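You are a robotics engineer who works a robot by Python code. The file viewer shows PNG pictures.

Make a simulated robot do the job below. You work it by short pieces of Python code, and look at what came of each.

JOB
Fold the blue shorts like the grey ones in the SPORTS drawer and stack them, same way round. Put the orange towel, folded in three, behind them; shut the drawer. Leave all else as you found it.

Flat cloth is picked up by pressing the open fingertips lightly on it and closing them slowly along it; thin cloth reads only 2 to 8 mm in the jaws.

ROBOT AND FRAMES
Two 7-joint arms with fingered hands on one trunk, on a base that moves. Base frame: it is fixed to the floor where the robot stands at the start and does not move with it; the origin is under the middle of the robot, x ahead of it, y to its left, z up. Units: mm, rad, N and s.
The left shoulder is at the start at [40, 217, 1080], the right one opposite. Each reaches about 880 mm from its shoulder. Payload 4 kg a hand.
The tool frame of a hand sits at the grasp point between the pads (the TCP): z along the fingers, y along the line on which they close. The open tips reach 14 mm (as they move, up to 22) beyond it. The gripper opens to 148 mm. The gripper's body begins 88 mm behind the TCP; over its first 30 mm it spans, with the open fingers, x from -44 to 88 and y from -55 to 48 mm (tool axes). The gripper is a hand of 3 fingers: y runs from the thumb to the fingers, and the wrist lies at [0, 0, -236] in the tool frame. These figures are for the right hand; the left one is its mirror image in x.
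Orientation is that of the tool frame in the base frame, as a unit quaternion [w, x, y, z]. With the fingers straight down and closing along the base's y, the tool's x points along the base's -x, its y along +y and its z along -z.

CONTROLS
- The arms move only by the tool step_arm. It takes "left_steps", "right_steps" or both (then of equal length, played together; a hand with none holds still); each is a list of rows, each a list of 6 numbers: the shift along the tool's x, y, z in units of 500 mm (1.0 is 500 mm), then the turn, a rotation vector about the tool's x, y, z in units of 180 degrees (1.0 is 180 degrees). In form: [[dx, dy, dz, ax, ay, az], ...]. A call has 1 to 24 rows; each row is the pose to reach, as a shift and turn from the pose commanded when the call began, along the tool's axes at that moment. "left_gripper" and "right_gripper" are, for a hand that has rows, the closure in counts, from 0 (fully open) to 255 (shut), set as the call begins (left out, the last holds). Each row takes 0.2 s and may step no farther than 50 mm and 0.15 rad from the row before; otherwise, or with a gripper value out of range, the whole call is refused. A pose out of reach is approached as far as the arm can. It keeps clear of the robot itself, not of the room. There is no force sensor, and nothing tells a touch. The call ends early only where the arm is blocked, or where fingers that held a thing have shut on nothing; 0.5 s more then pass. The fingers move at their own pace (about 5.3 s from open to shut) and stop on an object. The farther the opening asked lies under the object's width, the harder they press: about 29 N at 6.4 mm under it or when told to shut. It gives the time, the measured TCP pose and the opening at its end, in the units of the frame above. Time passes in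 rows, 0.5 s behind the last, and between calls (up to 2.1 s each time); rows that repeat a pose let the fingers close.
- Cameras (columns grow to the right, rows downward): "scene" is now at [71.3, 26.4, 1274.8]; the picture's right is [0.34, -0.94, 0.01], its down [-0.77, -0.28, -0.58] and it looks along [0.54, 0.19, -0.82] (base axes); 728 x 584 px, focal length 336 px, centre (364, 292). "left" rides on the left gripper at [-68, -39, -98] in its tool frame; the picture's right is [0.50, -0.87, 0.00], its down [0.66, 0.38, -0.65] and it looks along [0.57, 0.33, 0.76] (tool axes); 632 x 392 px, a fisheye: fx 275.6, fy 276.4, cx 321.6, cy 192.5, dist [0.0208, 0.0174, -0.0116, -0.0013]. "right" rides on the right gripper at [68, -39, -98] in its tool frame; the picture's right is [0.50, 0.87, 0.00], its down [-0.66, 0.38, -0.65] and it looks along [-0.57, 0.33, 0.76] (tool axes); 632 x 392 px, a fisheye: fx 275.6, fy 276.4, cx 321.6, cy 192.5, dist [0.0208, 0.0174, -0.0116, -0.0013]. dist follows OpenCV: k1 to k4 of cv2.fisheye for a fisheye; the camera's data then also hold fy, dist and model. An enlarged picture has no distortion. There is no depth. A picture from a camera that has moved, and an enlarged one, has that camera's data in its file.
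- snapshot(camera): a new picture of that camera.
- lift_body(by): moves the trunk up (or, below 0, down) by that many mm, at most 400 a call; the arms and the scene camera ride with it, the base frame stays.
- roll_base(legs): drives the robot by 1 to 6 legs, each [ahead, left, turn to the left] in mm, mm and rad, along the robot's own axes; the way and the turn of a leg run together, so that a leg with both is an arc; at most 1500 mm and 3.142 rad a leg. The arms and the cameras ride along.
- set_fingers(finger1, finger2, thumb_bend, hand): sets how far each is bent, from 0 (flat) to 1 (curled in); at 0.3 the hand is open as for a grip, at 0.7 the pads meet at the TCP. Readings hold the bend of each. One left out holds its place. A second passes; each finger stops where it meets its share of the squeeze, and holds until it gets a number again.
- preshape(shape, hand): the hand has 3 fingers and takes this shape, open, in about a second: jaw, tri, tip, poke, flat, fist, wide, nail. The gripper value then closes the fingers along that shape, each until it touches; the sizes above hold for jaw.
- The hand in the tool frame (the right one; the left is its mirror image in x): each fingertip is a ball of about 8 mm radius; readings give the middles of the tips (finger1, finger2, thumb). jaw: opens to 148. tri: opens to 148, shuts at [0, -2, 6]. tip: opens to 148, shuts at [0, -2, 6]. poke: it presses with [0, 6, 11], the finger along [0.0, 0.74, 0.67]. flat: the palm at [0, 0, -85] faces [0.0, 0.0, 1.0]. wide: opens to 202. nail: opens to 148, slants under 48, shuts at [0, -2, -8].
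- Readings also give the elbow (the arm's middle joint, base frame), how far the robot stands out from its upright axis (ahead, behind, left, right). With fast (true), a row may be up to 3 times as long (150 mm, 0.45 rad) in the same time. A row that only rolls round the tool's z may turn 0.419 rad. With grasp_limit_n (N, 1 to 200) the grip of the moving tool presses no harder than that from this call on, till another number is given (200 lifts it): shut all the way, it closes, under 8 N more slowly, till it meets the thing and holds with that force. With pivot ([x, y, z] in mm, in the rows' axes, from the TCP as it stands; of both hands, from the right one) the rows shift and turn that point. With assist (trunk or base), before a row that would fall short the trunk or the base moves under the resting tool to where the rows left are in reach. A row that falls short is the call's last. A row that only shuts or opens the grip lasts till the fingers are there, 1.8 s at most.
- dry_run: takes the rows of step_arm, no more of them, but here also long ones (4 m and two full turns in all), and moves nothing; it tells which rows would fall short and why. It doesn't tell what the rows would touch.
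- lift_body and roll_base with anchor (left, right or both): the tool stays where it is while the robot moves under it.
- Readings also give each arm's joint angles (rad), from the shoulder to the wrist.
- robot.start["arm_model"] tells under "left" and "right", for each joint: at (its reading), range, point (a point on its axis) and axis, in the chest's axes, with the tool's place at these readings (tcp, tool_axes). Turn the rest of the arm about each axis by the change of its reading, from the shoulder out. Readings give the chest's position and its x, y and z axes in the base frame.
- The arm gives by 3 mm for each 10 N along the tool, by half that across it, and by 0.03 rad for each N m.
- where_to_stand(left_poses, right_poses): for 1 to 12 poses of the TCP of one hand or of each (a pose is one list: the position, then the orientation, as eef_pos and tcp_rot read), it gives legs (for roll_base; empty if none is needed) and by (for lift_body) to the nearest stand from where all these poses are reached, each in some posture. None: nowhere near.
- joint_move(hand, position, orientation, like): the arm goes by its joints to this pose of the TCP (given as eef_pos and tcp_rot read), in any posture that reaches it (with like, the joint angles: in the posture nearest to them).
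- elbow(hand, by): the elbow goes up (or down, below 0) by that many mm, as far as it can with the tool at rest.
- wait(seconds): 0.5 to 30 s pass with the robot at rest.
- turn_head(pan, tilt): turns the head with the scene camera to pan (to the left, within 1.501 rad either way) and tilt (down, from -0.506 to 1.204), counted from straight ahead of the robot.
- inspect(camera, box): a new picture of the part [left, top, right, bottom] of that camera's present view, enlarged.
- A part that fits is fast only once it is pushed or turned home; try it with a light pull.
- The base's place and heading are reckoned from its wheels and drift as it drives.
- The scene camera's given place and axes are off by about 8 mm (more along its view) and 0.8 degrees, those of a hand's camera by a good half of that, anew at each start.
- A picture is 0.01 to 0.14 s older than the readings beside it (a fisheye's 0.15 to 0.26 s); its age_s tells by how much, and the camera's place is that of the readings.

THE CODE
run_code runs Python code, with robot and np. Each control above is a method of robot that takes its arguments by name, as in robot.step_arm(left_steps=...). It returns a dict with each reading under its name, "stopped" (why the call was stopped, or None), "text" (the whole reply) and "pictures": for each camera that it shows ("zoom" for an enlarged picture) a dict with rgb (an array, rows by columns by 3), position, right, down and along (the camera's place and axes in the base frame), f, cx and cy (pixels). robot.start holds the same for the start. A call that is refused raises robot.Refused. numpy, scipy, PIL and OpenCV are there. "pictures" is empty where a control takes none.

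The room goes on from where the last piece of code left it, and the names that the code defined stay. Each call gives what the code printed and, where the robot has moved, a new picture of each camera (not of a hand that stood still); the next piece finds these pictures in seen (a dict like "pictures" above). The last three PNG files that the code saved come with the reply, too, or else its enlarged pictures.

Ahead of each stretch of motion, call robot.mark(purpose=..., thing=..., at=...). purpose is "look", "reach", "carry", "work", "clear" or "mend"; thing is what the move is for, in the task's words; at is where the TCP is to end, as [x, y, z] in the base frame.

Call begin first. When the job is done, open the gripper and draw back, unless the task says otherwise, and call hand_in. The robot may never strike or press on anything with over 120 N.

Request:
begin()

```text
The code runs in /workdir/runs/start0.
time_s: 0.0
left_eef_pos: [488.9, 383.4, 648.2]
left_tcp_rot: [-0.001, 0.0, 1.0, 0.0]
left_finger_gap: 147.9
left_shape: jaw
left_bend: [0.3, 0.3, 0.3]
left_fingertips: [[-71.1, 41.0, 5.8], [71.2, 41.1, 6.1], [0.0, -81.1, 5.9]]
left_joint angles: [0.798, -0.161, 0.941, 1.393, 0.07, -2.243, 1.489]
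left_elbow: [313.0, 182.0, 839.0]
right_eef_pos: [446.4, -51.2, 579.6]
right_tcp_rot: [0.001, 0.0, 1.0, 0.0]
right_finger_gap: 147.9
right_shape: jaw
right_bend: [0.3, 0.3, 0.3]
right_fingertips: [[71.6, 40.7, 6.4], [-71.0, 40.5, 6.4], [-0.1, -81.9, 5.8]]
right_joint angles: [0.836, 0.269, -1.312, 1.429, 1.456, -1.817, 0.091]
right_elbow: [312.0, -286.0, 845.0]
trunk travel left (down, up): [-250.0, 256.0]
robot x, y, heading: [3.3, 0.5, -0.003]
stands out: [580.0, 280.0, 440.0, 360.0]
chest position: [-18.1, 0.4, 1082.5]
chest axes: [[0.9999, 0.0, 0.0168], [0.0, 1.0, -0.0004], [-0.0168, 0.0004, 0.9999]]
head pan, tilt: [0.342, 0.974]
at 0 s; pictures: scene, right, left
```

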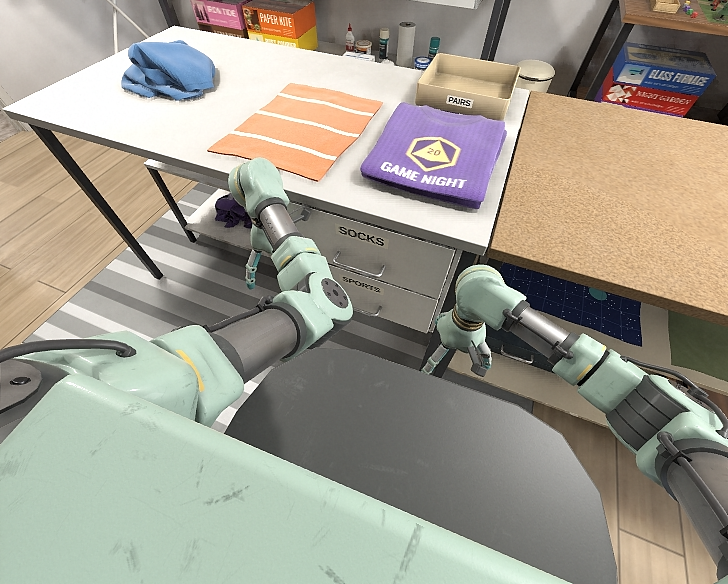

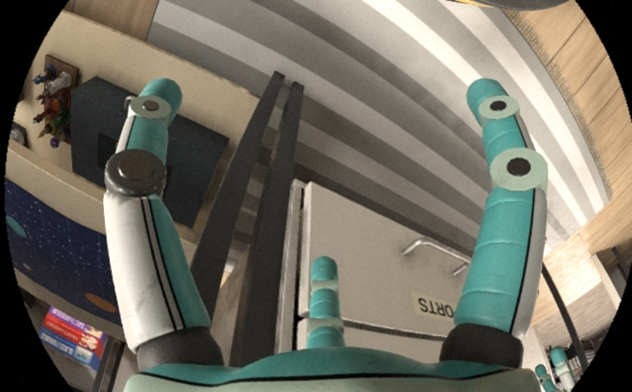

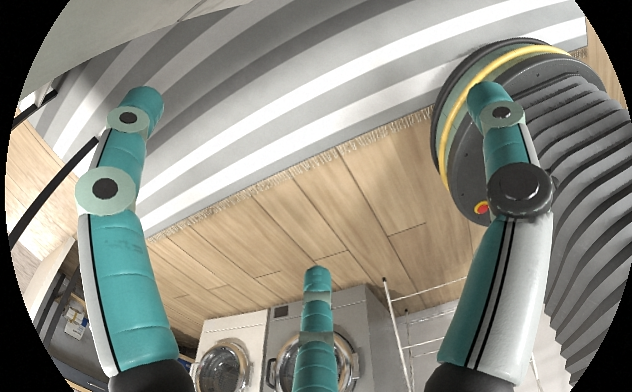

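```python
import json, os
from PIL import Image
s=robot.start
print(s.keys())
for k in s:
    if k not in('pictures','text'): print(k, s[k])
p=s['pictures']['scene']
print({k:v for k,v in p.items() if k!='rgb'})
r=robot.inspect(camera='scene',box=[100,20,320,200])
Image.fromarray(r['pictures']['zoom']['rgb']).save('z1.png')
print({k:v for k,v in r['pictures']['zoom'].items() if k!='rgb'}, r['pictures']['zoom']['rgb'].shape)
r=robot.inspect(camera='scene',box=[280,180,500,360])
Image.fromarray(r['pictures']['zoom']['rgb']).save('z2.png')
r=robot.inspect(camera='scene',box=[190,60,410,230])
Image.fromarray(r['pictures']['zoom']['rgb']).save('z3.png')
```

```text
dict_keys(['stopped', 'text', 'time_s', 'left_eef_pos', 'left_tcp_rot', 'left_finger_gap', 'left_shape', 'left_bend', 'left_fingertips', 'left_joint angles', 'left_elbow', 'right_eef_pos', 'right_tcp_rot', 'right_finger_gap', 'right_shape', 'right_bend', 'right_fingertips', 'right_joint angles', 'right_elbow', 'trunk travel left (down, up)', 'robot x, y, heading', 'stands out', 'chest position', 'chest axes', 'head pan, tilt', 'pictures', 'arm_model'])
stopped None
time_s 0.0
left_eef_pos [488.9, 383.4, 648.2]
left_tcp_rot [-0.001, 0.0, 1.0, 0.0]
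left_finger_gap 147.9
left_shape jaw
left_bend [0.3, 0.3, 0.3]
left_fingertips [[-71.1, 41.0, 5.8], [71.2, 41.1, 6.1], [0.0, -81.1, 5.9]]
left_joint angles [0.798, -0.161, 0.941, 1.393, 0.07, -2.243, 1.489]
left_elbow [313.0, 182.0, 839.0]
right_eef_pos [446.4, -51.2, 579.6]
right_tcp_rot [0.001, 0.0, 1.0, 0.0]
right_finger_gap 147.9
right_shape jaw
right_bend [0.3, 0.3, 0.3]
right_fingertips [[71.6, 40.7, 6.4], [-71.0, 40.5, 6.4], [-0.1, -81.9, 5.8]]
right_joint angles [0.836, 0.269, -1.312, 1.429, 1.456, -1.817, 0.091]
right_elbow [312.0, -286.0, 845.0]
trunk travel left (down, up) [-250.0, 256.0]
robot x, y, heading [3.3, 0.5, -0.003]
stands out [580.0, 280.0, 440.0, 360.0]
chest position [-18.1, 0.4, 1082.5]
chest axes [[0.9999, 0.0, 0.0168], [0.0, 1.0, -0.0004], [-0.0168, 0.0004, 0.9999]]
head pan, tilt [0.342, 0.974]
arm_model {'left': {'at': [0.79796, -0.16074, 0.94003, 1.3926, 0.06981, -2.24222, 1.48842], 'range': [[-1.15192, 2.96706], [-0.40143, 2.56563], [-2.56563, 2.56563], [0.03491, 2.51327], [-2.86234, 2.86234], [-2.86234, 2.86234], [-3.00197, 3.00197]], 'point': [[58.1, 146.0, -3.0], [58.1, 216.1, -2.9], [134.3, 198.6, -79.7], [327.3, 181.8, -249.2], [400.7, 240.0, -254.4], [518.7, 382.8, -217.7], [516.8, 382.8, -272.6]], 'axis': [[0.0, -1.0, -0.0004], [0.71, -0.0003, 0.7042], [-0.6951, 0.1597, 0.7009], [0.5069, -0.5824, 0.6354], [-0.6249, -0.7561, -0.1944], [0.0895, -0.8632, 0.4968], [0.036, -0.0006, 0.9994]], 'slides': [False, False, False, False, False, False, False], 'tcp': [510.3, 382.9, -453.2], 'tool_axes': [[-0.9994, -0.0004, 0.036], [-0.0004, 1.0, 0.0006], [-0.036, 0.0006, -0.9994]]}, 'right': {'at': [0.83619, 0.2693, -1.31179, 1.43012, 1.45508, -1.81689, 0.09111], 'range': [[-1.15192, 2.96706], [-0.40143, 2.56563], [-2.56563, 2.56563], [0.03491, 2.51327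], [-2.86234, 2.86234], [-2.86234, 2.86234], [-3.00197, 3.00197]], 'point': [[58.1, -146.8, -3.1], [58.1, -217.0, -3.1], [135.3, -246.1, -75.2], [326.3, -286.1, -243.1], [386.4, -219.2, -269.9], [472.9, -52.0, -285.1], [471.2, -51.9, -340.1]], 'axis': [[0.0, -1.0, -0.0004], [-0.6826, 0.0003, -0.7308], [0.7044, -0.2659, -0.6581], [0.61, -0.2471, 0.7528], [0.458, 0.8853, -0.0805], [0.8462, 0.0793, -0.5269], [-0.0314, 0.0016, -0.9995]], 'slides': [False, False, False, False, False, False, False], 'tcp': [465.5, -51.6, -520.7], 'tool_axes': [[-0.9995, 0.0003, 0.0314], [0.0004, 1.0, 0.0015], [-0.0314, 0.0016, -0.9995]]}}
{'position': array([  71.3,   26.4, 1274.8]), 'right': array([ 0.3359, -0.9419,  0.006 ]), 'down': array([-0.7692, -0.278 , -0.5754]), 'along': array([ 0.5436,  0.1887, -0.8178]), 'f': 335.8, 'cx': 364.0, 'cy': 292.0, 'age_s': 0.092}
{'position': array([  71.3,   26.4, 1274.8]), 'right': array([ 0.3359, -0.9419,  0.006 ]), 'down': array([-0.7692, -0.278 , -0.5754]), 'along': array([ 0.5436,  0.1887, -0.8178]), 'f': 1089.4, 'cx': 863.6, 'cy': 882.5, 'age_s': 0.092} (584, 728, 3)
at 0 s; pictures: z1.png, z2.png, z3.png
```

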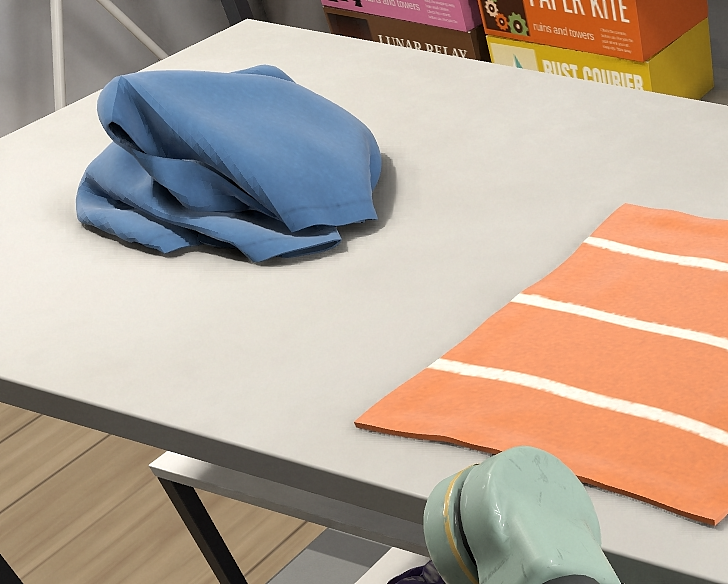

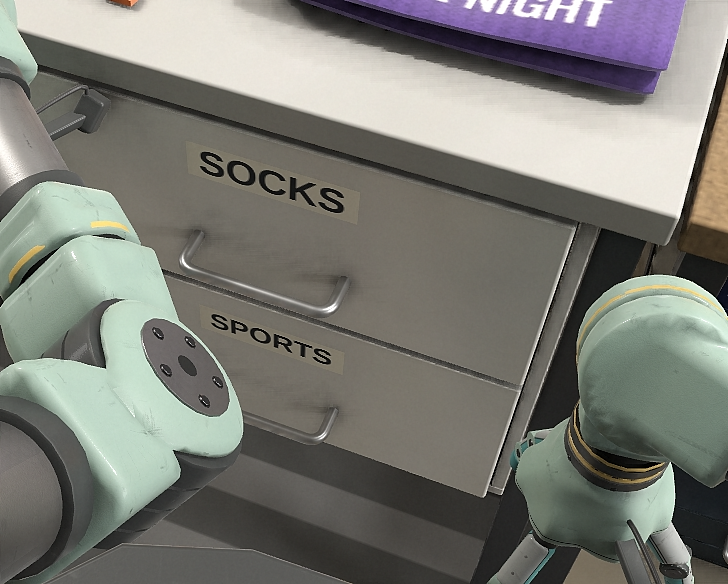

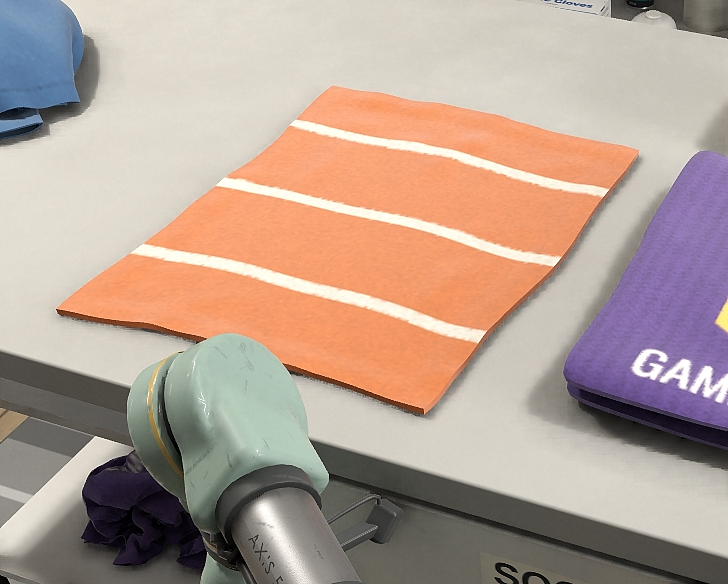

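```python
import cv2
from scipy.spatial.transform import Rotation as Rot, Slerp
np.set_printoptions(precision=3,suppress=True,linewidth=160)
def ray(p,u,v):
    if p.get('dist') is not None and len(p.get('dist'))>0 and np.any(np.array(p['dist'])!=0):
        K=np.array([[p['f'],0,p['cx']],[0,p.get('fy',p['f']),p['cy']],[0,0,1.]])
        x=(u-p['cx'])/p['f']; y=(v-p['cy'])/p.get('fy',p['f'])
        td=np.hypot(x,y); k=p['dist']; t=td
        for _ in range(30):
            f=t*(1+k[0]*t**2+k[1]*t**4+k[2]*t**6+k[3]*t**8)-td
            df=1+3*k[0]*t**2+5*k[1]*t**4+7*k[2]*t**6+9*k[3]*t**8
            t-=f/df
        s=np.sin(t)/max(td,1e-9)
        c=np.array([x*s,y*s,np.cos(t)])
    else:
        c=np.array([(u-p['cx'])/p['f'],(v-p['cy'])/p.get('fy',p['f']),1.])
    d=c[0]*np.array(p['right'])+c[1]*np.array(p['down'])+c[2]*np.array(p['along'])
    return np.array(p['position'],float),d/np.linalg.norm(d)
def proj(p,X):
    d=np.array(X,float)-np.array(p['position'])
    c=np.array([d@p['right'],d@p['down'],d@p['along']])
    if p.get('dist') is not None and len(p.get('dist'))>0 and np.any(np.array(p['dist'])!=0):
        r=np.hypot(c[0],c[1]); t=np.arctan2(r,c[2]); k=p['dist']
        td=t*(1+k[0]*t**2+k[1]*t**4+k[2]*t**6+k[3]*t**8)
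        return np.array([p['cx']+p['f']*td*c[0]/r,p['cy']+p.get('fy',p['f'])*td*c[1]/r])
    return np.array([p['cx']+p['f']*c[0]/c[2],p['cy']+p.get('fy',p['f'])*c[1]/c[2]])
def onz(p,u,v,z):
    o,d=ray(p,u,v); return o+d*(z-o[2])/d[2]
def onx(p,u,v,x):
    o,d=ray(p,u,v); return o+d*(x-o[0])/d[0]
def tri(*obs):
    A=np.zeros((3,3));b=np.zeros(3);rs=[]
    for p,u,v in obs:
        o,d=ray(p,u,v);M=np.eye(3)-np.outer(d,d);A+=M;b+=M@o;rs.append((o,M))
    X=np.linalg.solve(A,b)
    return X,[round(float(np.linalg.norm(M@(X-o))),1) for o,M in rs]
def zoom(cam,box,name):
    r=robot.inspect(camera=cam,box=box); p=r['pictures']['zoom']
    Image.fromarray(p['rgb']).save(name); return p
S0=s['pictures']
print({k:v for k,v in S0['right'].items() if k!='rgb'})
zr1=zoom('right',[280,160,520,392],'z1.png')
zs1=zoom('scene',[300,220,480,360],'z2.png')
zs2=zoom('scene',[140,140,340,290],'z3.png')
print({k:v for k,v in zr1.items() if k!='rgb'})
```

```text
{'position': array([377.8, -91.2, 676.8]), 'right': array([-0.5  ,  0.866,  0.001]), 'down': array([0.654, 0.377, 0.655]), 'along': array([ 0.568,  0.328, -0.755]), 'f': 275.6, 'cx': 321.6, 'cy': 192.5, 'fy': 276.4, 'dist': array([ 0.021,  0.017, -0.012, -0.001]), 'model': 'fisheye', 'age_s': 0.166}
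{'position': array([377.8, -91.2, 676.8]), 'right': array([-0.5  ,  0.866,  0.001]), 'down': array([0.654, 0.377, 0.655]), 'along': array([ 0.568,  0.328, -0.755]), 'f': 498.3, 'cx': 90.5, 'cy': 79.6, 'age_s': 0.166}
at 0 s; pictures: z1.png, z2.png, z3.png
```

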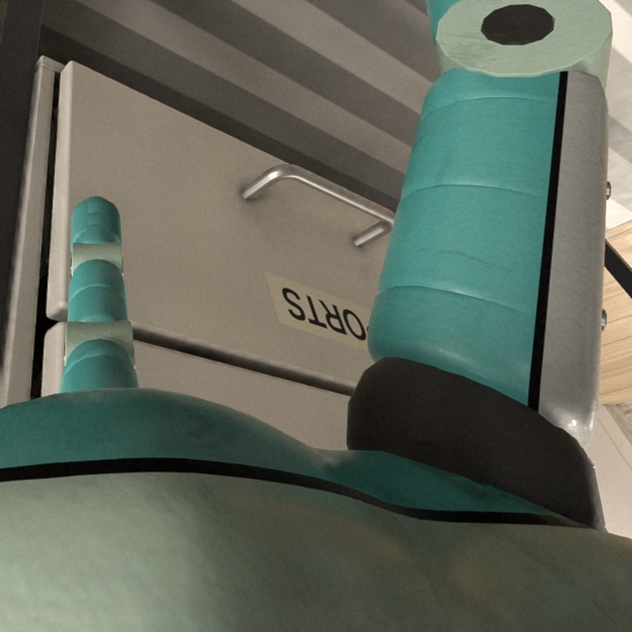

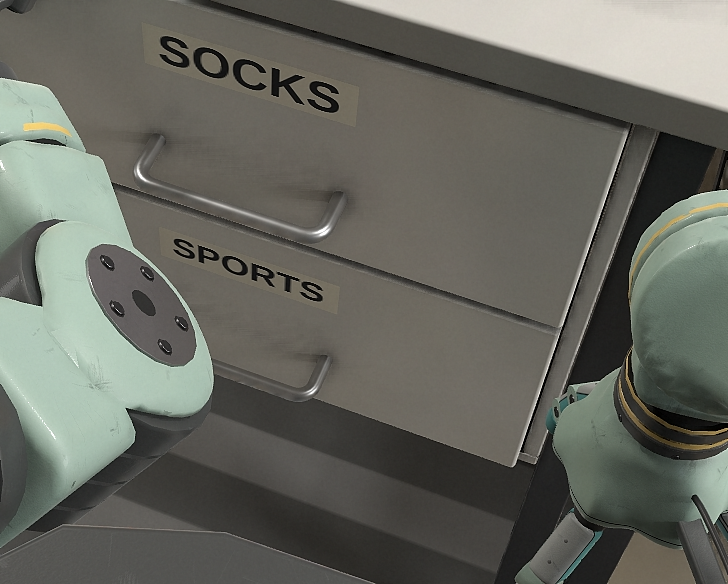

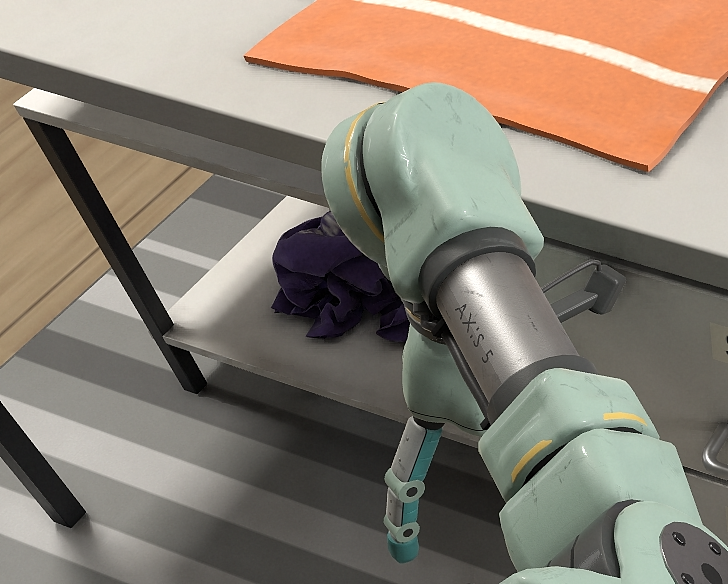

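```python
print('BR',tri((zs1,514,466),(zr1,70,62)))
print('TR',tri((zs1,557,330),(zr1,50,317)))
print('handle base R',tri((zs1,325,358),(zr1,247,193)))
print('handle corner R',tri((zs1,309,393),(zr1,283,170)))
print('label BR',tri((zs1,337,314),(zr1,265,272)))
print('label TR',tri((zs1,340,286),(zr1,279,323)))
P=S0['scene']
for z in (700,720,740,760):
    print(z,[onz(P,*q,z).round(0) for q in [(3,109),(176,26),(487,247),(529,91),(208,151),(320,180),(384,102),(291,83)]])
print('leg foot',onz(P,158,277,0), onz(P,194,241,0))
```

```text
BR (array([571.745,   4.639, 409.431]), [0.2, 0.2])
TR (array([575.861,   4.732, 580.189]), [1.8, 1.8])
handle base R (array([578.854, 153.176, 461.295]), [1.5, 1.5])
handle corner R (array([545.366, 154.193, 463.922]), [2.0, 2.0])
label BR (array([576.729, 146.837, 523.277]), [1.1, 1.1])
label TR (array([577.549, 147.052, 553.844]), [1.5, 1.5])
700 [array([ 749., 1549.,  700.]), array([1589., 1499.,  700.]), array([670., -66., 700.]), array([1500., -105.,  700.]), array([777., 764., 700.]), array([765., 398., 700.]), array([1239.,  365.,  700.]), array([1255.,  733.,  700.])]
720 [array([ 725., 1496.,  720.]), array([1536., 1448.,  720.]), array([650., -63., 720.]), array([1450., -101.,  720.]), array([752., 738., 720.]), array([741., 385., 720.]), array([1198.,  353.,  720.]), array([1214.,  708.,  720.])]
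740 [array([ 701., 1443.,  740.]), array([1484., 1397.,  740.]), array([629., -60., 740.]), array([1400.,  -96.,  740.]), array([728., 713., 740.]), array([717., 372., 740.]), array([1157.,  342.,  740.]), array([1173.,  684.,  740.])]
760 [array([ 678., 1390.,  760.]), array([1431., 1346.,  760.]), array([608., -57., 760.]), array([1351.,  -91.,  760.]), array([703., 687., 760.]), array([692., 359., 760.]), array([1117.,  330.,  760.]), array([1131.,  659.,  760.])]
leg foot [ 667.064 1274.221    0.   ] [ 923.612 1256.555    0.   ]
at 0 s; pictures: none, as the robot has not moved
```

```python
print('socks TR',onx(zs1,628,122,576),'socks BR',onx(zs1,558,326,576))
print('socks handle bases',onx(zs1,341,196,579),onx(zs1,157,138,583))
print('socks handle corners',onx(zs1,318,235,546),onx(zs1,140,176,550))
print('sports handle L base', onx(zr1,358,242,582))
for z in (780,790,800,810):
    print(z,[onz(P,*q,z).round(0) for q in [(3,109),(176,26),(487,247),(529,91),(208,151),(320,180),(384,102),(291,83)]])
for z in (200,300,400):
    print(z,[onz(P,*q,z).round(0) for q in [(225,433),(262,380),(310,347),(358,350),(470,382),(520,407),(565,437),(600,500),(615,580)]])
z=zoom('scene',[430,190,560,300],'z1.png')
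z=zoom('scene',[0,70,200,300],'z2.png')
z=zoom('scene',[110,30,230,115],'z3.png')
```

```text
socks TR [576.      5.205 766.722] socks BR [576.      6.218 582.16 ]
socks handle bases [579.    151.106 644.48 ] [583.    271.658 646.259]
socks handle corners [546.    154.798 644.68 ] [550.    269.225 647.666]
sports handle L base [582.    273.554 461.205]
780 [array([ 654., 1337.,  780.]), array([1378., 1294.,  780.]), array([587., -53., 780.]), array([1301.,  -87.,  780.]), array([679., 661., 780.]), array([668., 346., 780.]), array([1076.,  318.,  780.]), array([1090.,  634.,  780.])]
790 [array([ 642., 1311.,  790.]), array([1352., 1269.,  790.]), array([577., -52., 790.]), array([1276.,  -85.,  790.]), array([666., 649., 790.]), array([656., 340., 790.]), array([1056.,  312.,  790.]), array([1070.,  622.,  790.])]
800 [array([ 631., 1284.,  800.]), array([1325., 1243.,  800.]), array([566., -50., 800.]), array([1251.,  -82.,  800.]), array([654., 636., 800.]), array([644., 333., 800.]), array([1035.,  306.,  800.]), array([1049.,  610.,  800.])]
810 [array([ 619., 1258.,  810.]), array([1299., 1217.,  810.]), array([556., -49., 810.]), array([1226.,  -80.,  810.]), array([642., 623., 810.]), array([632., 327., 810.]), array([1015.,  300.,  810.]), array([1028.,  598.,  810.])]
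200 [array([154., 494., 200.]), array([337., 472., 200.]), array([499., 373., 200.]), array([546., 211., 200.]), array([ 563., -176.,  200.]), array([ 535., -339.,  200.]), array([ 489., -474.,  200.]), array([ 350., -567.,  200.]), array([ 182., -594.,  200.])]
300 [array([146., 450., 300.]), array([312., 430., 300.]), array([460., 341., 300.]), array([501., 194., 300.]), array([ 517., -158.,  300.]), array([ 491., -305.,  300.]), array([ 450., -428.,  300.]), array([ 324., -511.,  300.]), array([ 172., -536.,  300.])]
400 [array([139., 407., 400.]), array([288., 389., 400.]), array([420., 309., 400.]), array([457., 177., 400.]), array([ 471., -139.,  400.]), array([ 448., -271.,  400.]), array([ 411., -381.,  400.]), array([ 298., -456.,  400.]), array([ 162., -478.,  400.])]
at 0 s; pictures: z1.png, z2.png, z3.png
```

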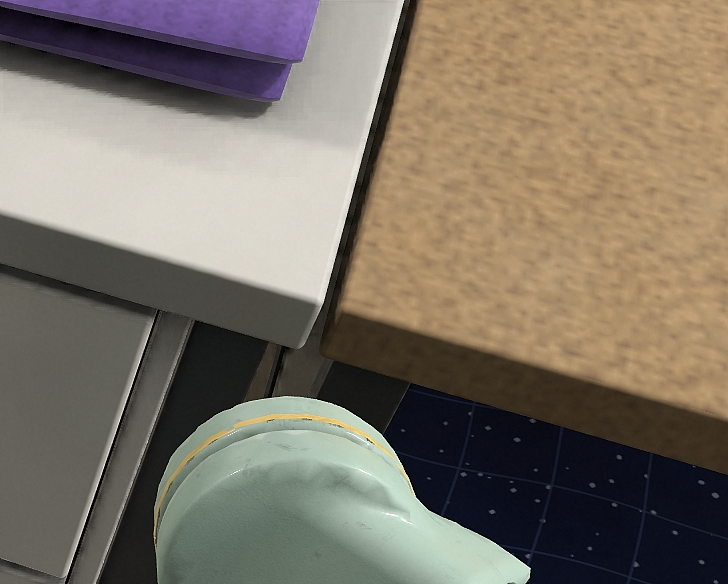

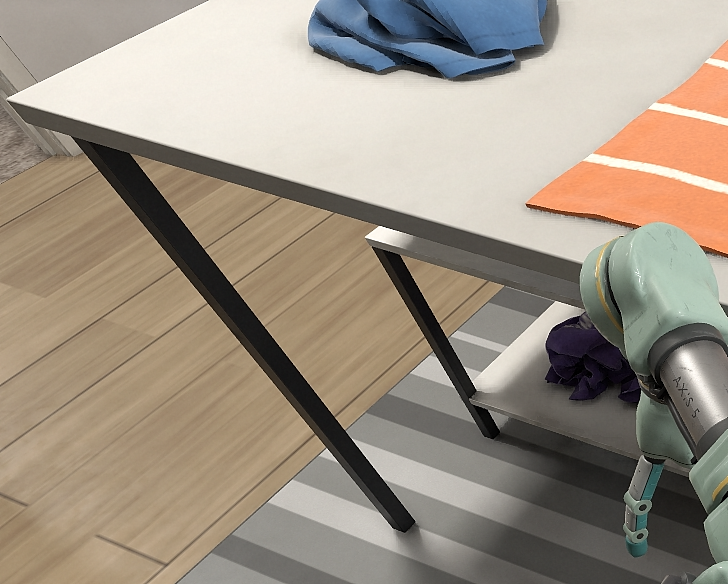

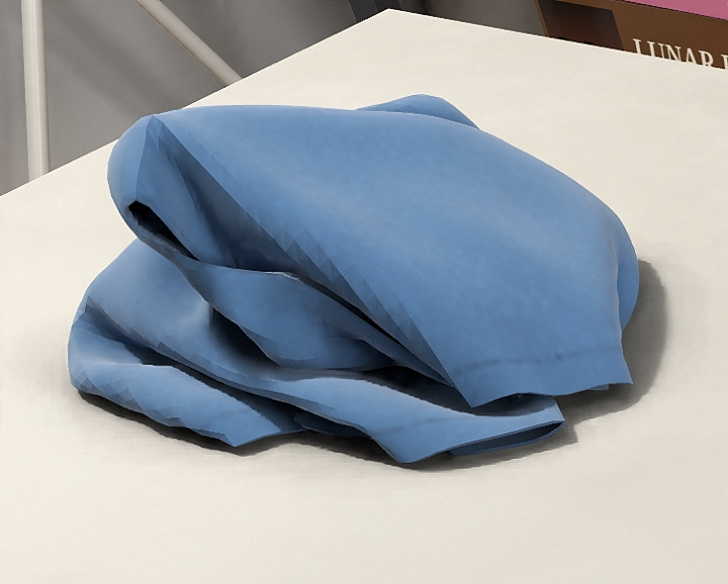

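```python
L=S0['left']
print({k:v for k,v in L.items() if k!='rgb'})
im=Image.fromarray(L['rgb']).resize((1264,784),Image.LANCZOS)
from PIL import ImageDraw
d=ImageDraw.Draw(im)
for z,r_,c in [(100,280,'red'),(200,280,'red'),(400,200,'blue'),(600,200,'green'),(800,200,'yellow')]:
    pts=[tuple(proj(L,[r_*np.cos(a),r_*np.sin(a),z])*2) for a in np.linspace(0,2*np.pi,60)]
    d.line(pts,fill=c,width=2)
im.save('z1.png')
for z in (700,800,900,1000):
    print(z,[onz(P,*q,z).round(0) for q in [(225,433),(262,380),(310,347),(358,350),(470,382),(520,407),(565,437),(600,500),(615,580)]])
```

```text
{'position': array([557.4, 344.2, 745.3]), 'right': array([-0.5  , -0.866,  0.001]), 'down': array([-0.654,  0.378,  0.656]), 'along': array([-0.568,  0.327, -0.755]), 'f': 275.6, 'cx': 321.6, 'cy': 192.5, 'fy': 276.4, 'dist': array([ 0.021,  0.017, -0.012, -0.001]), 'model': 'fisheye', 'age_s': 0.251}
700 [array([115., 276., 700.]), array([213., 264., 700.]), array([300., 212., 700.]), array([325., 125., 700.]), array([334., -82., 700.]), array([ 319., -169.,  700.]), array([ 294., -241.,  700.]), array([ 220., -291.,  700.]), array([ 131., -305.,  700.])]
800 [array([108., 233., 800.]), array([189., 223., 800.]), array([260., 180., 800.]), array([281., 108., 800.]), array([288., -63., 800.]), array([ 276., -135.,  800.]), array([ 256., -195.,  800.]), array([ 194., -236.,  800.]), array([ 120., -247.,  800.])]
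900 [array([100., 189., 900.]), array([164., 182., 900.]), array([221., 147., 900.]), array([237.,  91., 900.]), array([243., -44., 900.]), array([ 233., -101.,  900.]), array([ 217., -148.,  900.]), array([ 168., -180.,  900.]), array([ 110., -190.,  900.])]
1000 [array([  92.,  146., 1000.]), array([ 139.,  140., 1000.]), array([ 181.,  115., 1000.]), array([ 193.,   74., 1000.]), array([ 197.,  -25., 1000.]), array([ 190.,  -67., 1000.]), array([ 178., -102., 1000.]), array([ 143., -125., 1000.]), array([ 100., -132., 1000.])]
at 0 s; pictures: z1.png
```

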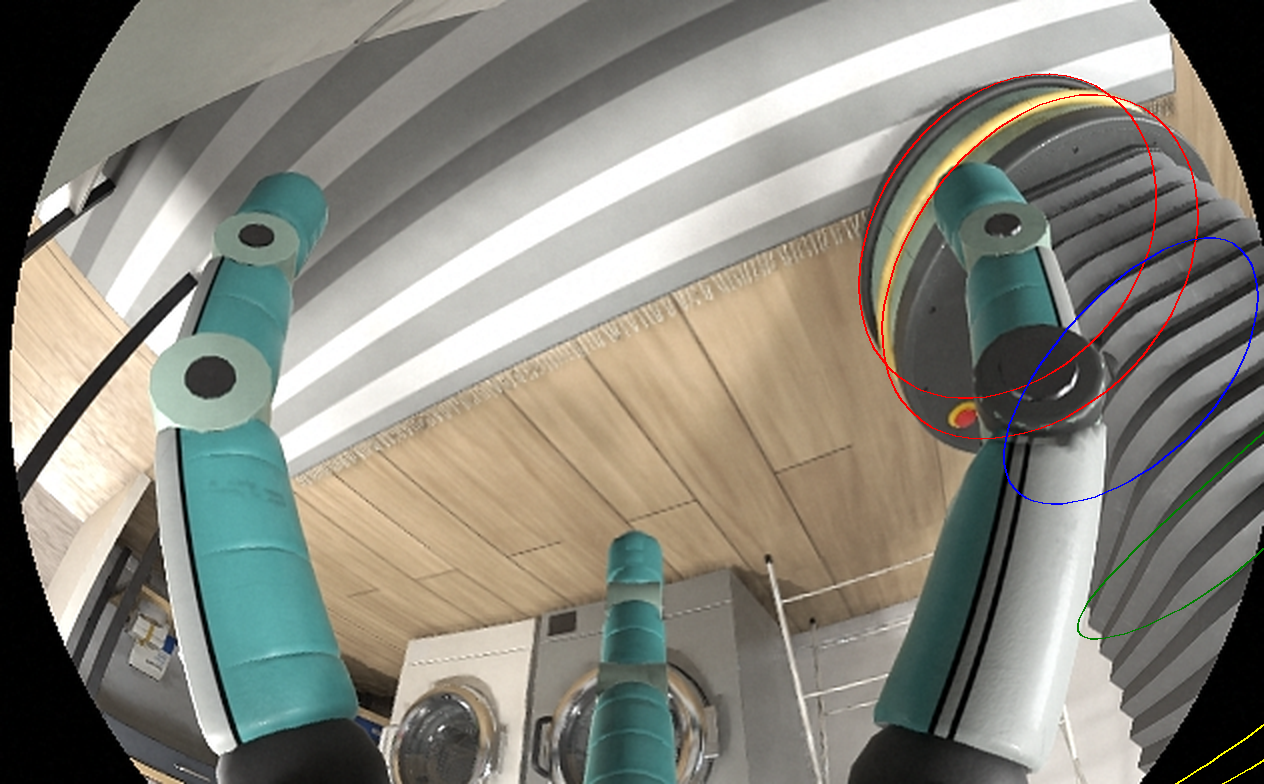

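```python
from scipy.interpolate import CubicSpline, PchipInterpolator
ST={'r':s}
def q2R(q): return Rot.from_quat([q[1],q[2],q[3],q[0]])
def R2q(R):
    q=R.as_quat(); return [float(q[3]),float(q[0]),float(q[1]),float(q[2])]
def meas(h,r=None):
    r=r or ST['r']; return np.array(r[h+'_eef_pos'],float),q2R(r[h+'_tcp_rot'])
CMD={h:meas(h) for h in('left','right')}
def sync(h=None):
    for k in ([h] if h else ['left','right']): CMD[k]=meas(k)
def Rzy(z,y):
    z=np.array(z,float);z/=np.linalg.norm(z);y=np.array(y,float);y-=z*(y@z);y/=np.linalg.norm(y)
    return Rot.from_matrix(np.c_[np.cross(y,z),y,z])
def show(r=None,full=False):
    r=r or ST['r']
    print('t',r.get('time_s'),'stopped',r.get('stopped'),'base',r.get('robot x, y, heading'),'trunk',r.get('trunk travel left (down, up)'))
    for h in('left','right'):
        if h+'_eef_pos' not in r: continue
        p,R=meas(h,r);M=R.as_matrix()
        print(' ',h,p,'z',M[:,2],'y',M[:,1],'gap',r[h+'_finger_gap'],'err',(p-CMD[h][0]).round(1),'elbow',r[h+'_elbow'])
        if full: print('    tips',r[h+'_fingertips'],'bend',r[h+'_bend'],'q',r[h+'_joint angles'])
def upd(r):
    d=dict(ST['r']); d.update({k:v for k,v in r.items()}); ST['r']=d; return r
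def dense(start,keys,n=60,smooth=True):
    ps=[start[0]]+[np.array(k[0],float) for k in keys]; Rs=[start[1]]
    for k in keys: Rs.append(k[1] if k[1] is not None else Rs[-1])
    return ps,Rs
def plan(starts,keys,step=40,astep=0.13,ease=True,smooth=True,minrows=1):
    """keys: dict hand-> list of (pos,Rot); same count for both hands. returns dict hand->list of poses"""
    H=list(keys); D={h:dense(starts[h],keys[h]) for h in H}; K=len(keys[H[0]])
    steps=step if hasattr(step,'__len__') else [step]*K
    seg=[max(max(np.linalg.norm(D[h][0][i+1]-D[h][0][i])/steps[i],(D[h][1][i].inv()*D[h][1][i+1]).magnitude()/astep) for h in H) for i in range(K)]
    seg=np.maximum(seg,0.3); T=np.r_[0,np.cumsum(seg)]
    F={}
    for h in H:
        A=np.array(D[h][0])
        f=PchipInterpolator(T,A) if (smooth and K>1) else (lambda t,A=A:np.array([np.interp(t,T,A[:,j]) for j in range(3)]).T)
        F[h]=(f,Slerp(T,Rot.concatenate(D[h][1])))
    n=max(minrows,int(np.ceil(T[-1]))+(1 if ease and T[-1]>1.5 else 0))
    while True:
        w=np.ones(n)
        if ease and n>=3: w[0]=w[-1]=0.5
        t=np.clip(np.cumsum(w)/w.sum()*T[-1],0,T[-1]); out={};ok=True
        for h in H:
            pp=F[h][0](t);RR=F[h][1](t); out[h]=[(pp[i],RR[i]) for i in range(n)]
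            pv=starts[h]
            for a in out[h]:
                if np.linalg.norm(a[0]-pv[0])>49 or (pv[1].inv()*a[1]).magnitude()>0.147: ok=False
                pv=a
        if ok: return out
        n+=1
def torows(start,poses):
    p0,R0=start
    return [[float(v) for v in np.r_[R0.inv().apply(p-p0)/500,(R0.inv()*R).as_rotvec()/np.pi]] for p,R in poses]
def play(out,lg=None,rg=None,**kw):
    n=len(next(iter(out.values()))); nc=int(np.ceil(n/24)); cuts=np.linspace(0,n,nc+1).round().astype(int)
    for c in range(nc):
        a={}
        for h in out: a[h+'_steps']=torows(CMD[h],out[h][cuts[c]:cuts[c+1]])
        if c==0:
            if lg is not None: a['left_gripper']=int(lg)
            if rg is not None: a['right_gripper']=int(rg)
        r=upd(robot.step_arm(**a,**kw))
        for h in out: CMD[h]=out[h][cuts[c+1]-1]
        bad=r['stopped'] is not None or any(np.linalg.norm(meas(h)[0]-CMD[h][0])>15 for h in out)
        if bad:
            print('!!',r['stopped'],r['text'][:600]); show()
            for h in out: sync(h)
            raise RuntimeError('move fell short')
    return r
def go(left=None,right=None,lg=None,rg=None,step=40,astep=0.13,dry=False,hold=0,smooth=True,minrows=1,**kw):
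    keys={h:k for h,k in(('left',left),('right',right)) if k is not None}
    out=plan(CMD,keys,step,astep,smooth=smooth,minrows=minrows)
    for h in out: out[h]+= [out[h][-1]]*hold
    if dry: return dryrun(out)
    return play(out,lg,rg,**kw)
def dryrun(out):
    n=len(next(iter(out.values()))); idx=np.unique(np.linspace(0,n-1,min(n,24)).round().astype(int))
    r=robot.dry_run(**{h+'_steps':torows(CMD[h],[out[h][i] for i in idx]) for h in out})
    print(n,'rows:',r['text'][:900]); return r
YAW=-0.048
EX=np.array([np.cos(YAW),np.sin(YAW),0]);EY=np.array([-np.sin(YAW),np.cos(YAW),0]);EZ=np.array([0,0,1.])
a=np.radians(28)
RH=Rzy(EX*np.cos(a)-EZ*np.sin(a),EZ)
HB=np.array([547.5,213,463.])
pre=HB-RH.apply([0,0,60])
r=go(left=[(pre,RH),(HB+RH.apply([0,0,4]),RH)],dry=True)
print({k:v for k,v in r.items() if k not in('text','pictures')})
print('washer',onz(L,367,285,0),'rack foot',onz(L,384,279,0),onz(L,407,311,0))
```

```text
18 rows: every row is in reach
left fingertips at the last pose, as now bent (base frame): [[573.0, 141.0, 492.0], [580.0, 283.0, 492.0], [519.0, 214.0, 384.0]]
{'stopped': None, 'every row is in reach': '', 'left fingertips at the last pose, as now bent (base frame)': [[573.0, 141.0, 492.0], [580.0, 283.0, 492.0], [519.0, 214.0, 384.0]]}
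washer [-695.608  784.299    0.   ] rack foot [-688.364  683.395    0.   ] [-1187.481   695.666     0.   ]
at 0 s; pictures: scene
```

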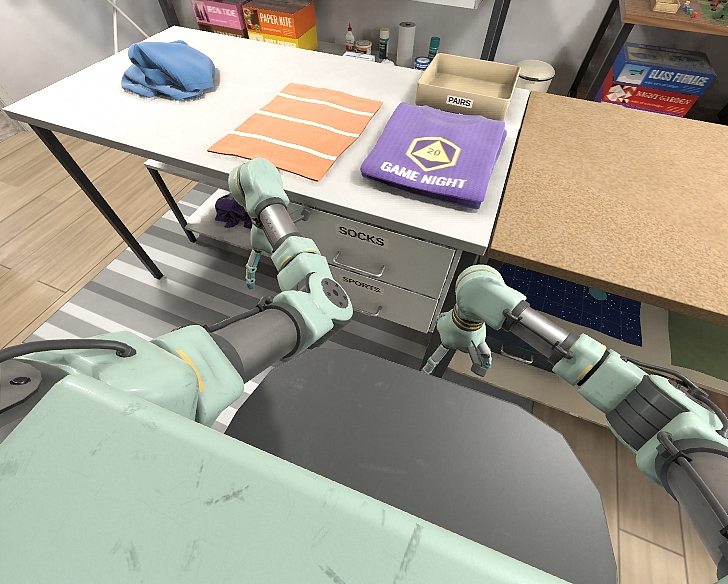

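```python
zl=zoom('left',[330,230,520,392],'z1.png')
print({k:v for k,v in zl.items() if k!='rgb'})
im=Image.fromarray(L['rgb']).resize((1264,784),Image.LANCZOS)
d=ImageDraw.Draw(im)
for x in range(-1200,1,200):
    d.line([tuple(proj(L,[x,y,0])*2) for y in range(-800,1600,50)],fill='red',width=1)
    d.text(tuple(proj(L,[x,1000,0])*2),str(x),fill='red')
for y in range(-400,1500,200):
    d.line([tuple(proj(L,[x,y,0])*2) for x in range(-1200,1,50)],fill='blue',width=1)
    d.text(tuple(proj(L,[-100,y,0])*2),str(y),fill='blue')
im.save('z2.png')
```

```text
{'position': array([557.4, 344.2, 745.3]), 'right': array([-0.5  , -0.866,  0.001]), 'down': array([-0.654,  0.378,  0.656]), 'along': array([-0.568,  0.327, -0.755]), 'f': 598.6, 'cx': -18.5, 'cy': -51.1, 'age_s': 0.251}
at 0 s; pictures: z1.png, z2.png
```

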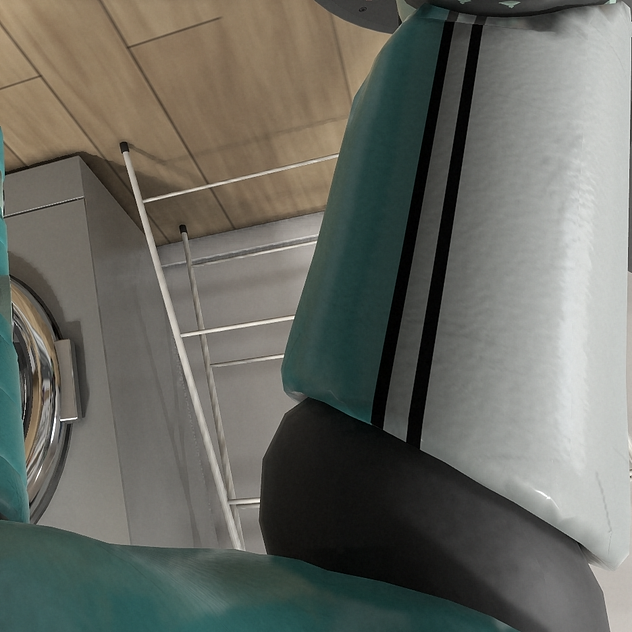

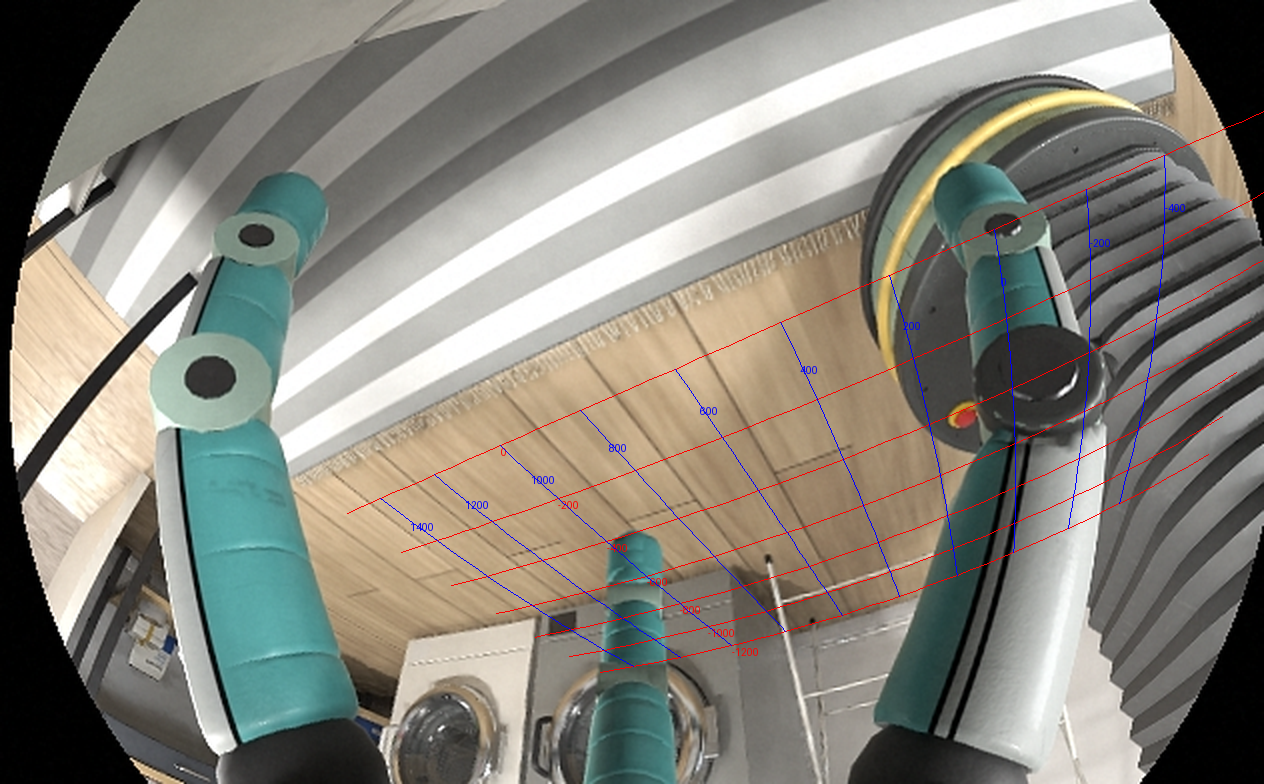

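```python
HP={'left':np.array([[-79,49,14],[79,49,14],[0,-90,14],[-88,-55,-88],[-88,-55,-118],[44,48,-88],[44,-55,-88],[-44,48,-136],[0,0,-236]],float)}
HP['right']=HP['left']*[-1,1,1]
R0=CMD['left'][1]
Rm=Slerp([0,1],Rot.concatenate([R0,RH]))(0.5)
keys=[([445,290,560],Rm),(pre,RH)]
out=plan(CMD,{'left':keys})
for p,R in out['left']:
    W=p+R.apply(HP['left']); print(p.round(0),'max fwd',((W-HB)@EX).max().round(0))
dryrun(out)
robot.mark(purpose='reach',thing='SPORTS drawer handle',at=[float(v) for v in HB])
r=play(out,lg=160); show(full=True)
```

```text
[483. 377. 642.] max fwd 13.0
[473. 363. 629.] max fwd 2.0
[464. 350. 617.] max fwd -2.0
[457. 337. 604.] max fwd -6.0
[452. 325. 593.] max fwd -10.0
[448. 313. 581.] max fwd -13.0
[446. 301. 571.] max fwd -16.0
[445. 290. 560.] max fwd -19.0
[446. 279. 550.] max fwd -21.0
[449. 268. 540.] max fwd -23.0
[453. 258. 530.] max fwd -24.0
[459. 248. 521.] max fwd -24.0
[467. 238. 512.] max fwd -23.0
[477. 229. 503.] max fwd -22.0
[488. 220. 495.] max fwd -19.0
[495. 216. 491.] max fwd -18.0
16 rows: every row is in reach
left fingertips at the last pose, as now bent (base frame): [[517.0, 143.0, 522.0], [523.0, 285.0, 522.0], [462.0, 217.0, 414.0]]
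t 5.2 stopped None base [3.3, 0.5, -0.003] trunk [-250.0, 256.0]
  left [495.4 215.6 489.4] z [ 0.881 -0.043 -0.471] y [ 0.47  -0.02   0.882] gap 54.3 err [ 0.8  0.1 -1.8] elbow [72.0, 316.0, 729.0]
    tips [[-31.4, 16.8, 5.7], [31.3, 18.0, 6.2], [0.0, -35.0, 6.3]] bend [0.55, 0.55, 0.55] q [0.016, 0.316, -0.522, 1.295, -0.782, -0.4, 1.456]
  right [446.2 -51.5 579.7] z [ 0.004  0.    -1.   ] y [0. 1. 0.] gap 147.9 err [-0.2 -0.3  0.1] elbow [312.0, -286.0, 845.0]
    tips [[71.6, 40.7, 6.4], [-71.0, 40.5, 6.4], [-0.1, -81.9, 5.8]] bend [0.3, 0.3, 0.3] q [0.836, 0.269, -1.311, 1.428, 1.454, -1.815, 0.089]
at 5 s; pictures: scene, left
```

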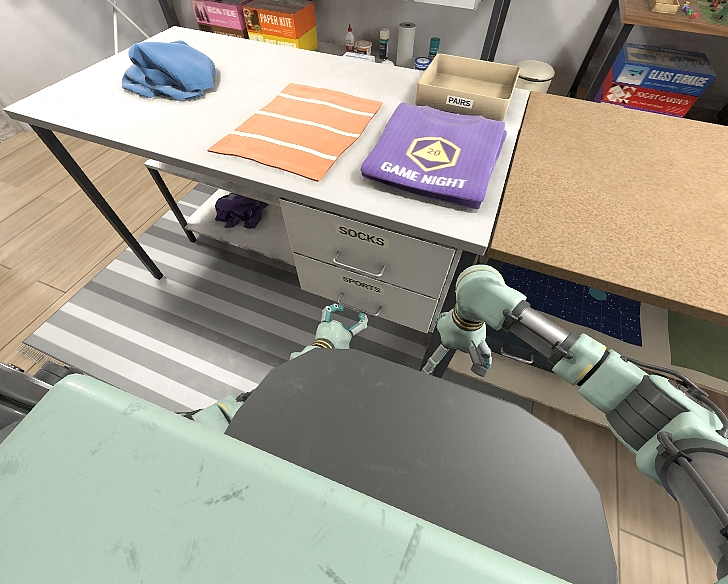

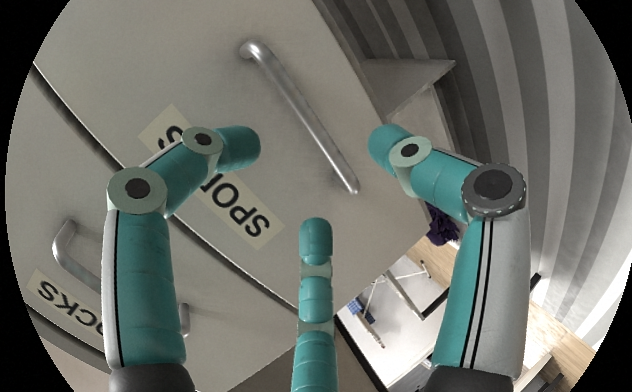

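```python
L1=seen['left']; P1=seen['scene']
zl=zoom('left',[220,20,400,200],'z1.png')
zs=zoom('scene',[270,190,460,350],'z2.png')
for X in [(578.8,153.2,461.3),(546,154.2,464),(550,270,464),(582,273.5,461.2)]:
    print(X,proj(zl,X),proj(zs,X),proj(L1,X))
```

```text
(578.8, 153.2, 461.3) [146.434 141.308] [419.27  426.071] [256.63   49.834]
(546, 154.2, 464) [169.295 133.378] [405.036 457.487] [263.552  47.324]
(550, 270, 464) [466.163 593.71 ] [267.816 410.818] [357.376 187.439]
(582, 273.5, 461.2) [423.353 556.263] [278.92  380.381] [343.01  174.755]
at 5 s; pictures: z1.png, z2.png
```

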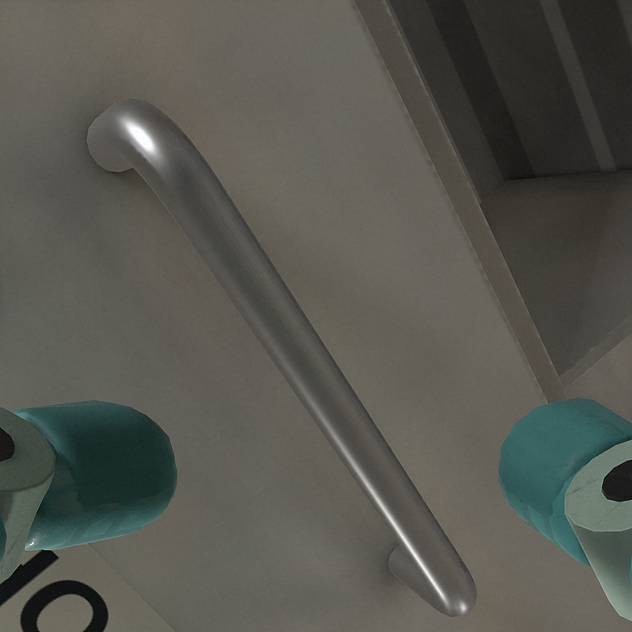

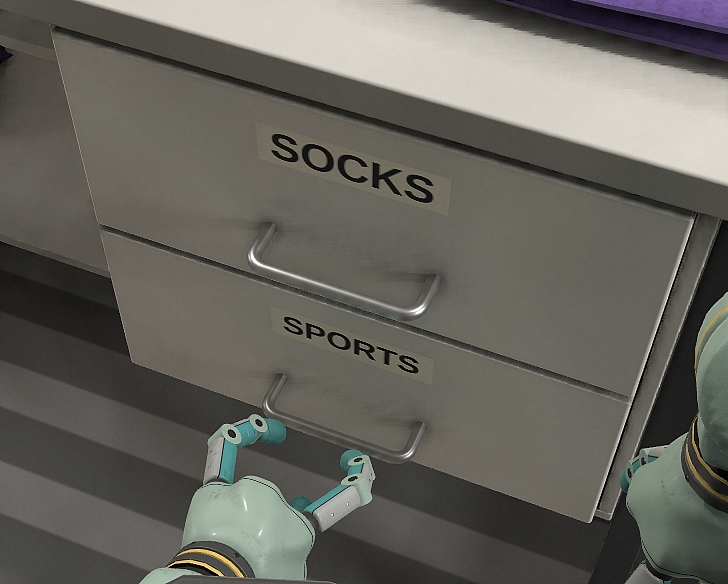

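```python
print(tri((zl,112,142),(zs,420,425),(zr1,247,193)))
print(tri((zl,112,142),(zr1,247,193)))
print(tri((zl,405,562),(zs,281,376),(zr1,358,242)))
print(tri((zl,405,562),(zr1,358,242)))
print('cornerR',tri((zl,148,135),(zs,405,457),(zr1,283,170)),tri((zl,148,135),(zr1,283,170)))
print('cornerL',tri((zl,455,595),(zs,267,408)))
print('front corners',onx(zs,52,28,598),onx(zs,101,229,598),onx(zs,131,361,598),onx(zs,592,522,577))
```

```text
(array([575.316, 150.402, 466.406]), [1.5, 2.0, 2.7])
(array([573.181, 148.856, 466.837]), [1.6, 1.6])
(array([582.169, 271.444, 465.073]), [1.4, 1.8, 2.9])
(array([577.967, 267.65 , 466.192]), [1.3, 1.3])
cornerR (array([543.305, 152.823, 466.758]), [1.0, 1.6, 2.2]) (array([541.503, 151.768, 467.061]), [1.3, 1.3])
cornerL (array([551.656, 270.347, 465.976]), [0.9, 0.9])
front corners [598.    420.065 761.43 ] [598.    420.704 570.429] [598.    423.575 396.081] [577.      3.472 400.391]
at 5 s; pictures: none, as the robot has not moved
```

```python
HB=np.array([545.5,211,466.5])
G=HB+RH.apply([0,2,6])
go(left=[(G,RH)],step=25)
r=go(left=[(G,RH)],lg=255,hold=1); show(full=True)
```

```text
t 9.3 stopped None base [3.4, 0.5, -0.003] trunk [-250.0, 256.0]
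  left [553.6 210.8 461.9] z [ 0.875 -0.043 -0.481] y [ 0.481 -0.022  0.876] gap 0.0 err [ 1.9  0.1 -3.5] elbow [132.0, 261.0, 728.0]
    tips [[-5.1, 3.2, 5.3], [4.9, 3.8, 6.4], [0.5, -4.9, 6.0]] bend [0.71, 0.7, 0.7] q [0.178, 0.148, -0.344, 0.93, -1.194, -0.161, 1.58]
  right [446.4 -51.4 579.6] z [ 0.004  0.    -1.   ] y [0. 1. 0.] gap 147.9 err [ 0.  -0.2  0. ] elbow [312.0, -286.0, 845.0]
    tips [[71.6, 40.7, 6.4], [-71.0, 40.5, 6.4], [-0.1, -81.9, 5.8]] bend [0.3, 0.3, 0.3] q [0.836, 0.271, -1.312, 1.431, 1.454, -1.817, 0.093]
at 9 s; pictures: scene, left
```

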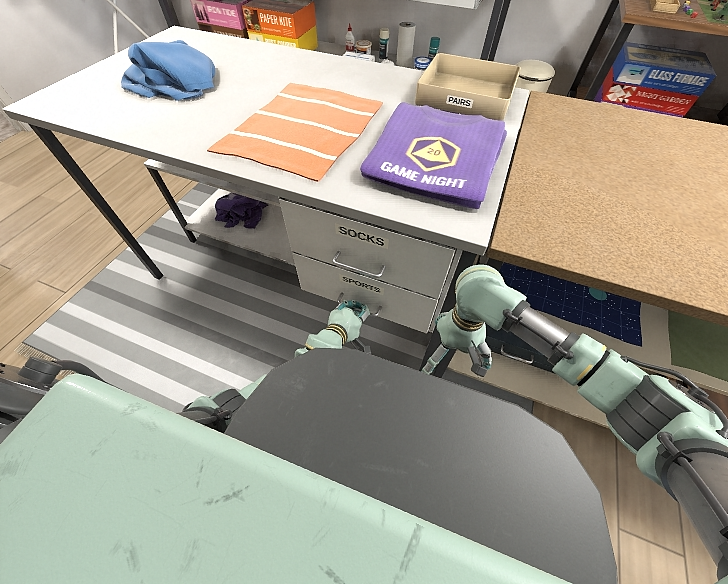

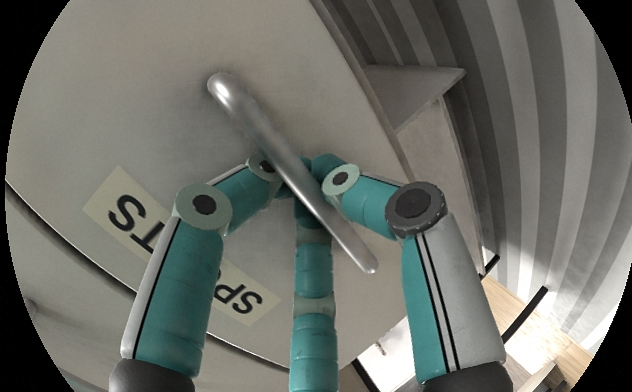

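```python
robot.mark(purpose='work',thing='SPORTS drawer (pull open)',at=[float(v) for v in G-280*EX])
def roll(legs,**kw):
    b0=np.array(ST['r']['robot x, y, heading'])
    r=upd(robot.roll_base(legs=[[float(v) for v in l] for l in legs],**kw))
    b1=np.array(r['robot x, y, heading']); Rz=Rot.from_rotvec([0,0,b1[2]-b0[2]])
    for h in CMD:
        if kw.get('anchor') in (h,'both'): continue
        p,R=CMD[h]; CMD[h]=(Rz.apply(p-[b0[0],b0[1],0])+[b1[0],b1[1],0],Rz*R)
    return r
r=roll([[-280,12.7,0]]); print(r['text'][:200]); show(full=True)
```

```text
time_s: 11.6
left_eef_pos: [278.0, 220.4, 460.3]
left_tcp_rot: [0.374, 0.621, 0.59, 0.354]
left_finger_gap: 0.0
left_shape: jaw
left_bend: [0.7, 0.7, 0.7]
left_fingertips: [[-5.3, 5.8, 4.9], [4.3, 5.5
t 11.6 stopped None base [-281.7, 13.4, -0.002] trunk [-250.0, 256.0]
  left [278.  220.4 460.3] z [ 0.882 -0.047 -0.469] y [ 0.468 -0.023  0.883] gap 0.0 err [11.6 -3.7 -5.1] elbow [-162.0, 278.0, 726.0]
    tips [[-5.3, 5.8, 4.9], [4.3, 5.5, 6.2], [-0.3, -2.7, 5.3]] bend [0.7, 0.7, 0.7] q [0.14, 0.162, -0.346, 1.012, -1.171, -0.18, 1.567]
  right [168.2 -39.5 576. ] z [ 0.002 -0.    -1.   ] y [0.004 1.    0.   ] gap 147.9 err [ 6.8 -1.6 -3.6] elbow [29.0, -282.0, 846.0]
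    tips [[71.6, 40.7, 6.4], [-71.0, 40.5, 6.4], [-0.1, -81.9, 5.8]] bend [0.3, 0.3, 0.3] q [0.836, 0.293, -1.325, 1.515, 1.454, -1.845, 0.161]
at 12 s; pictures: scene, right, left
```

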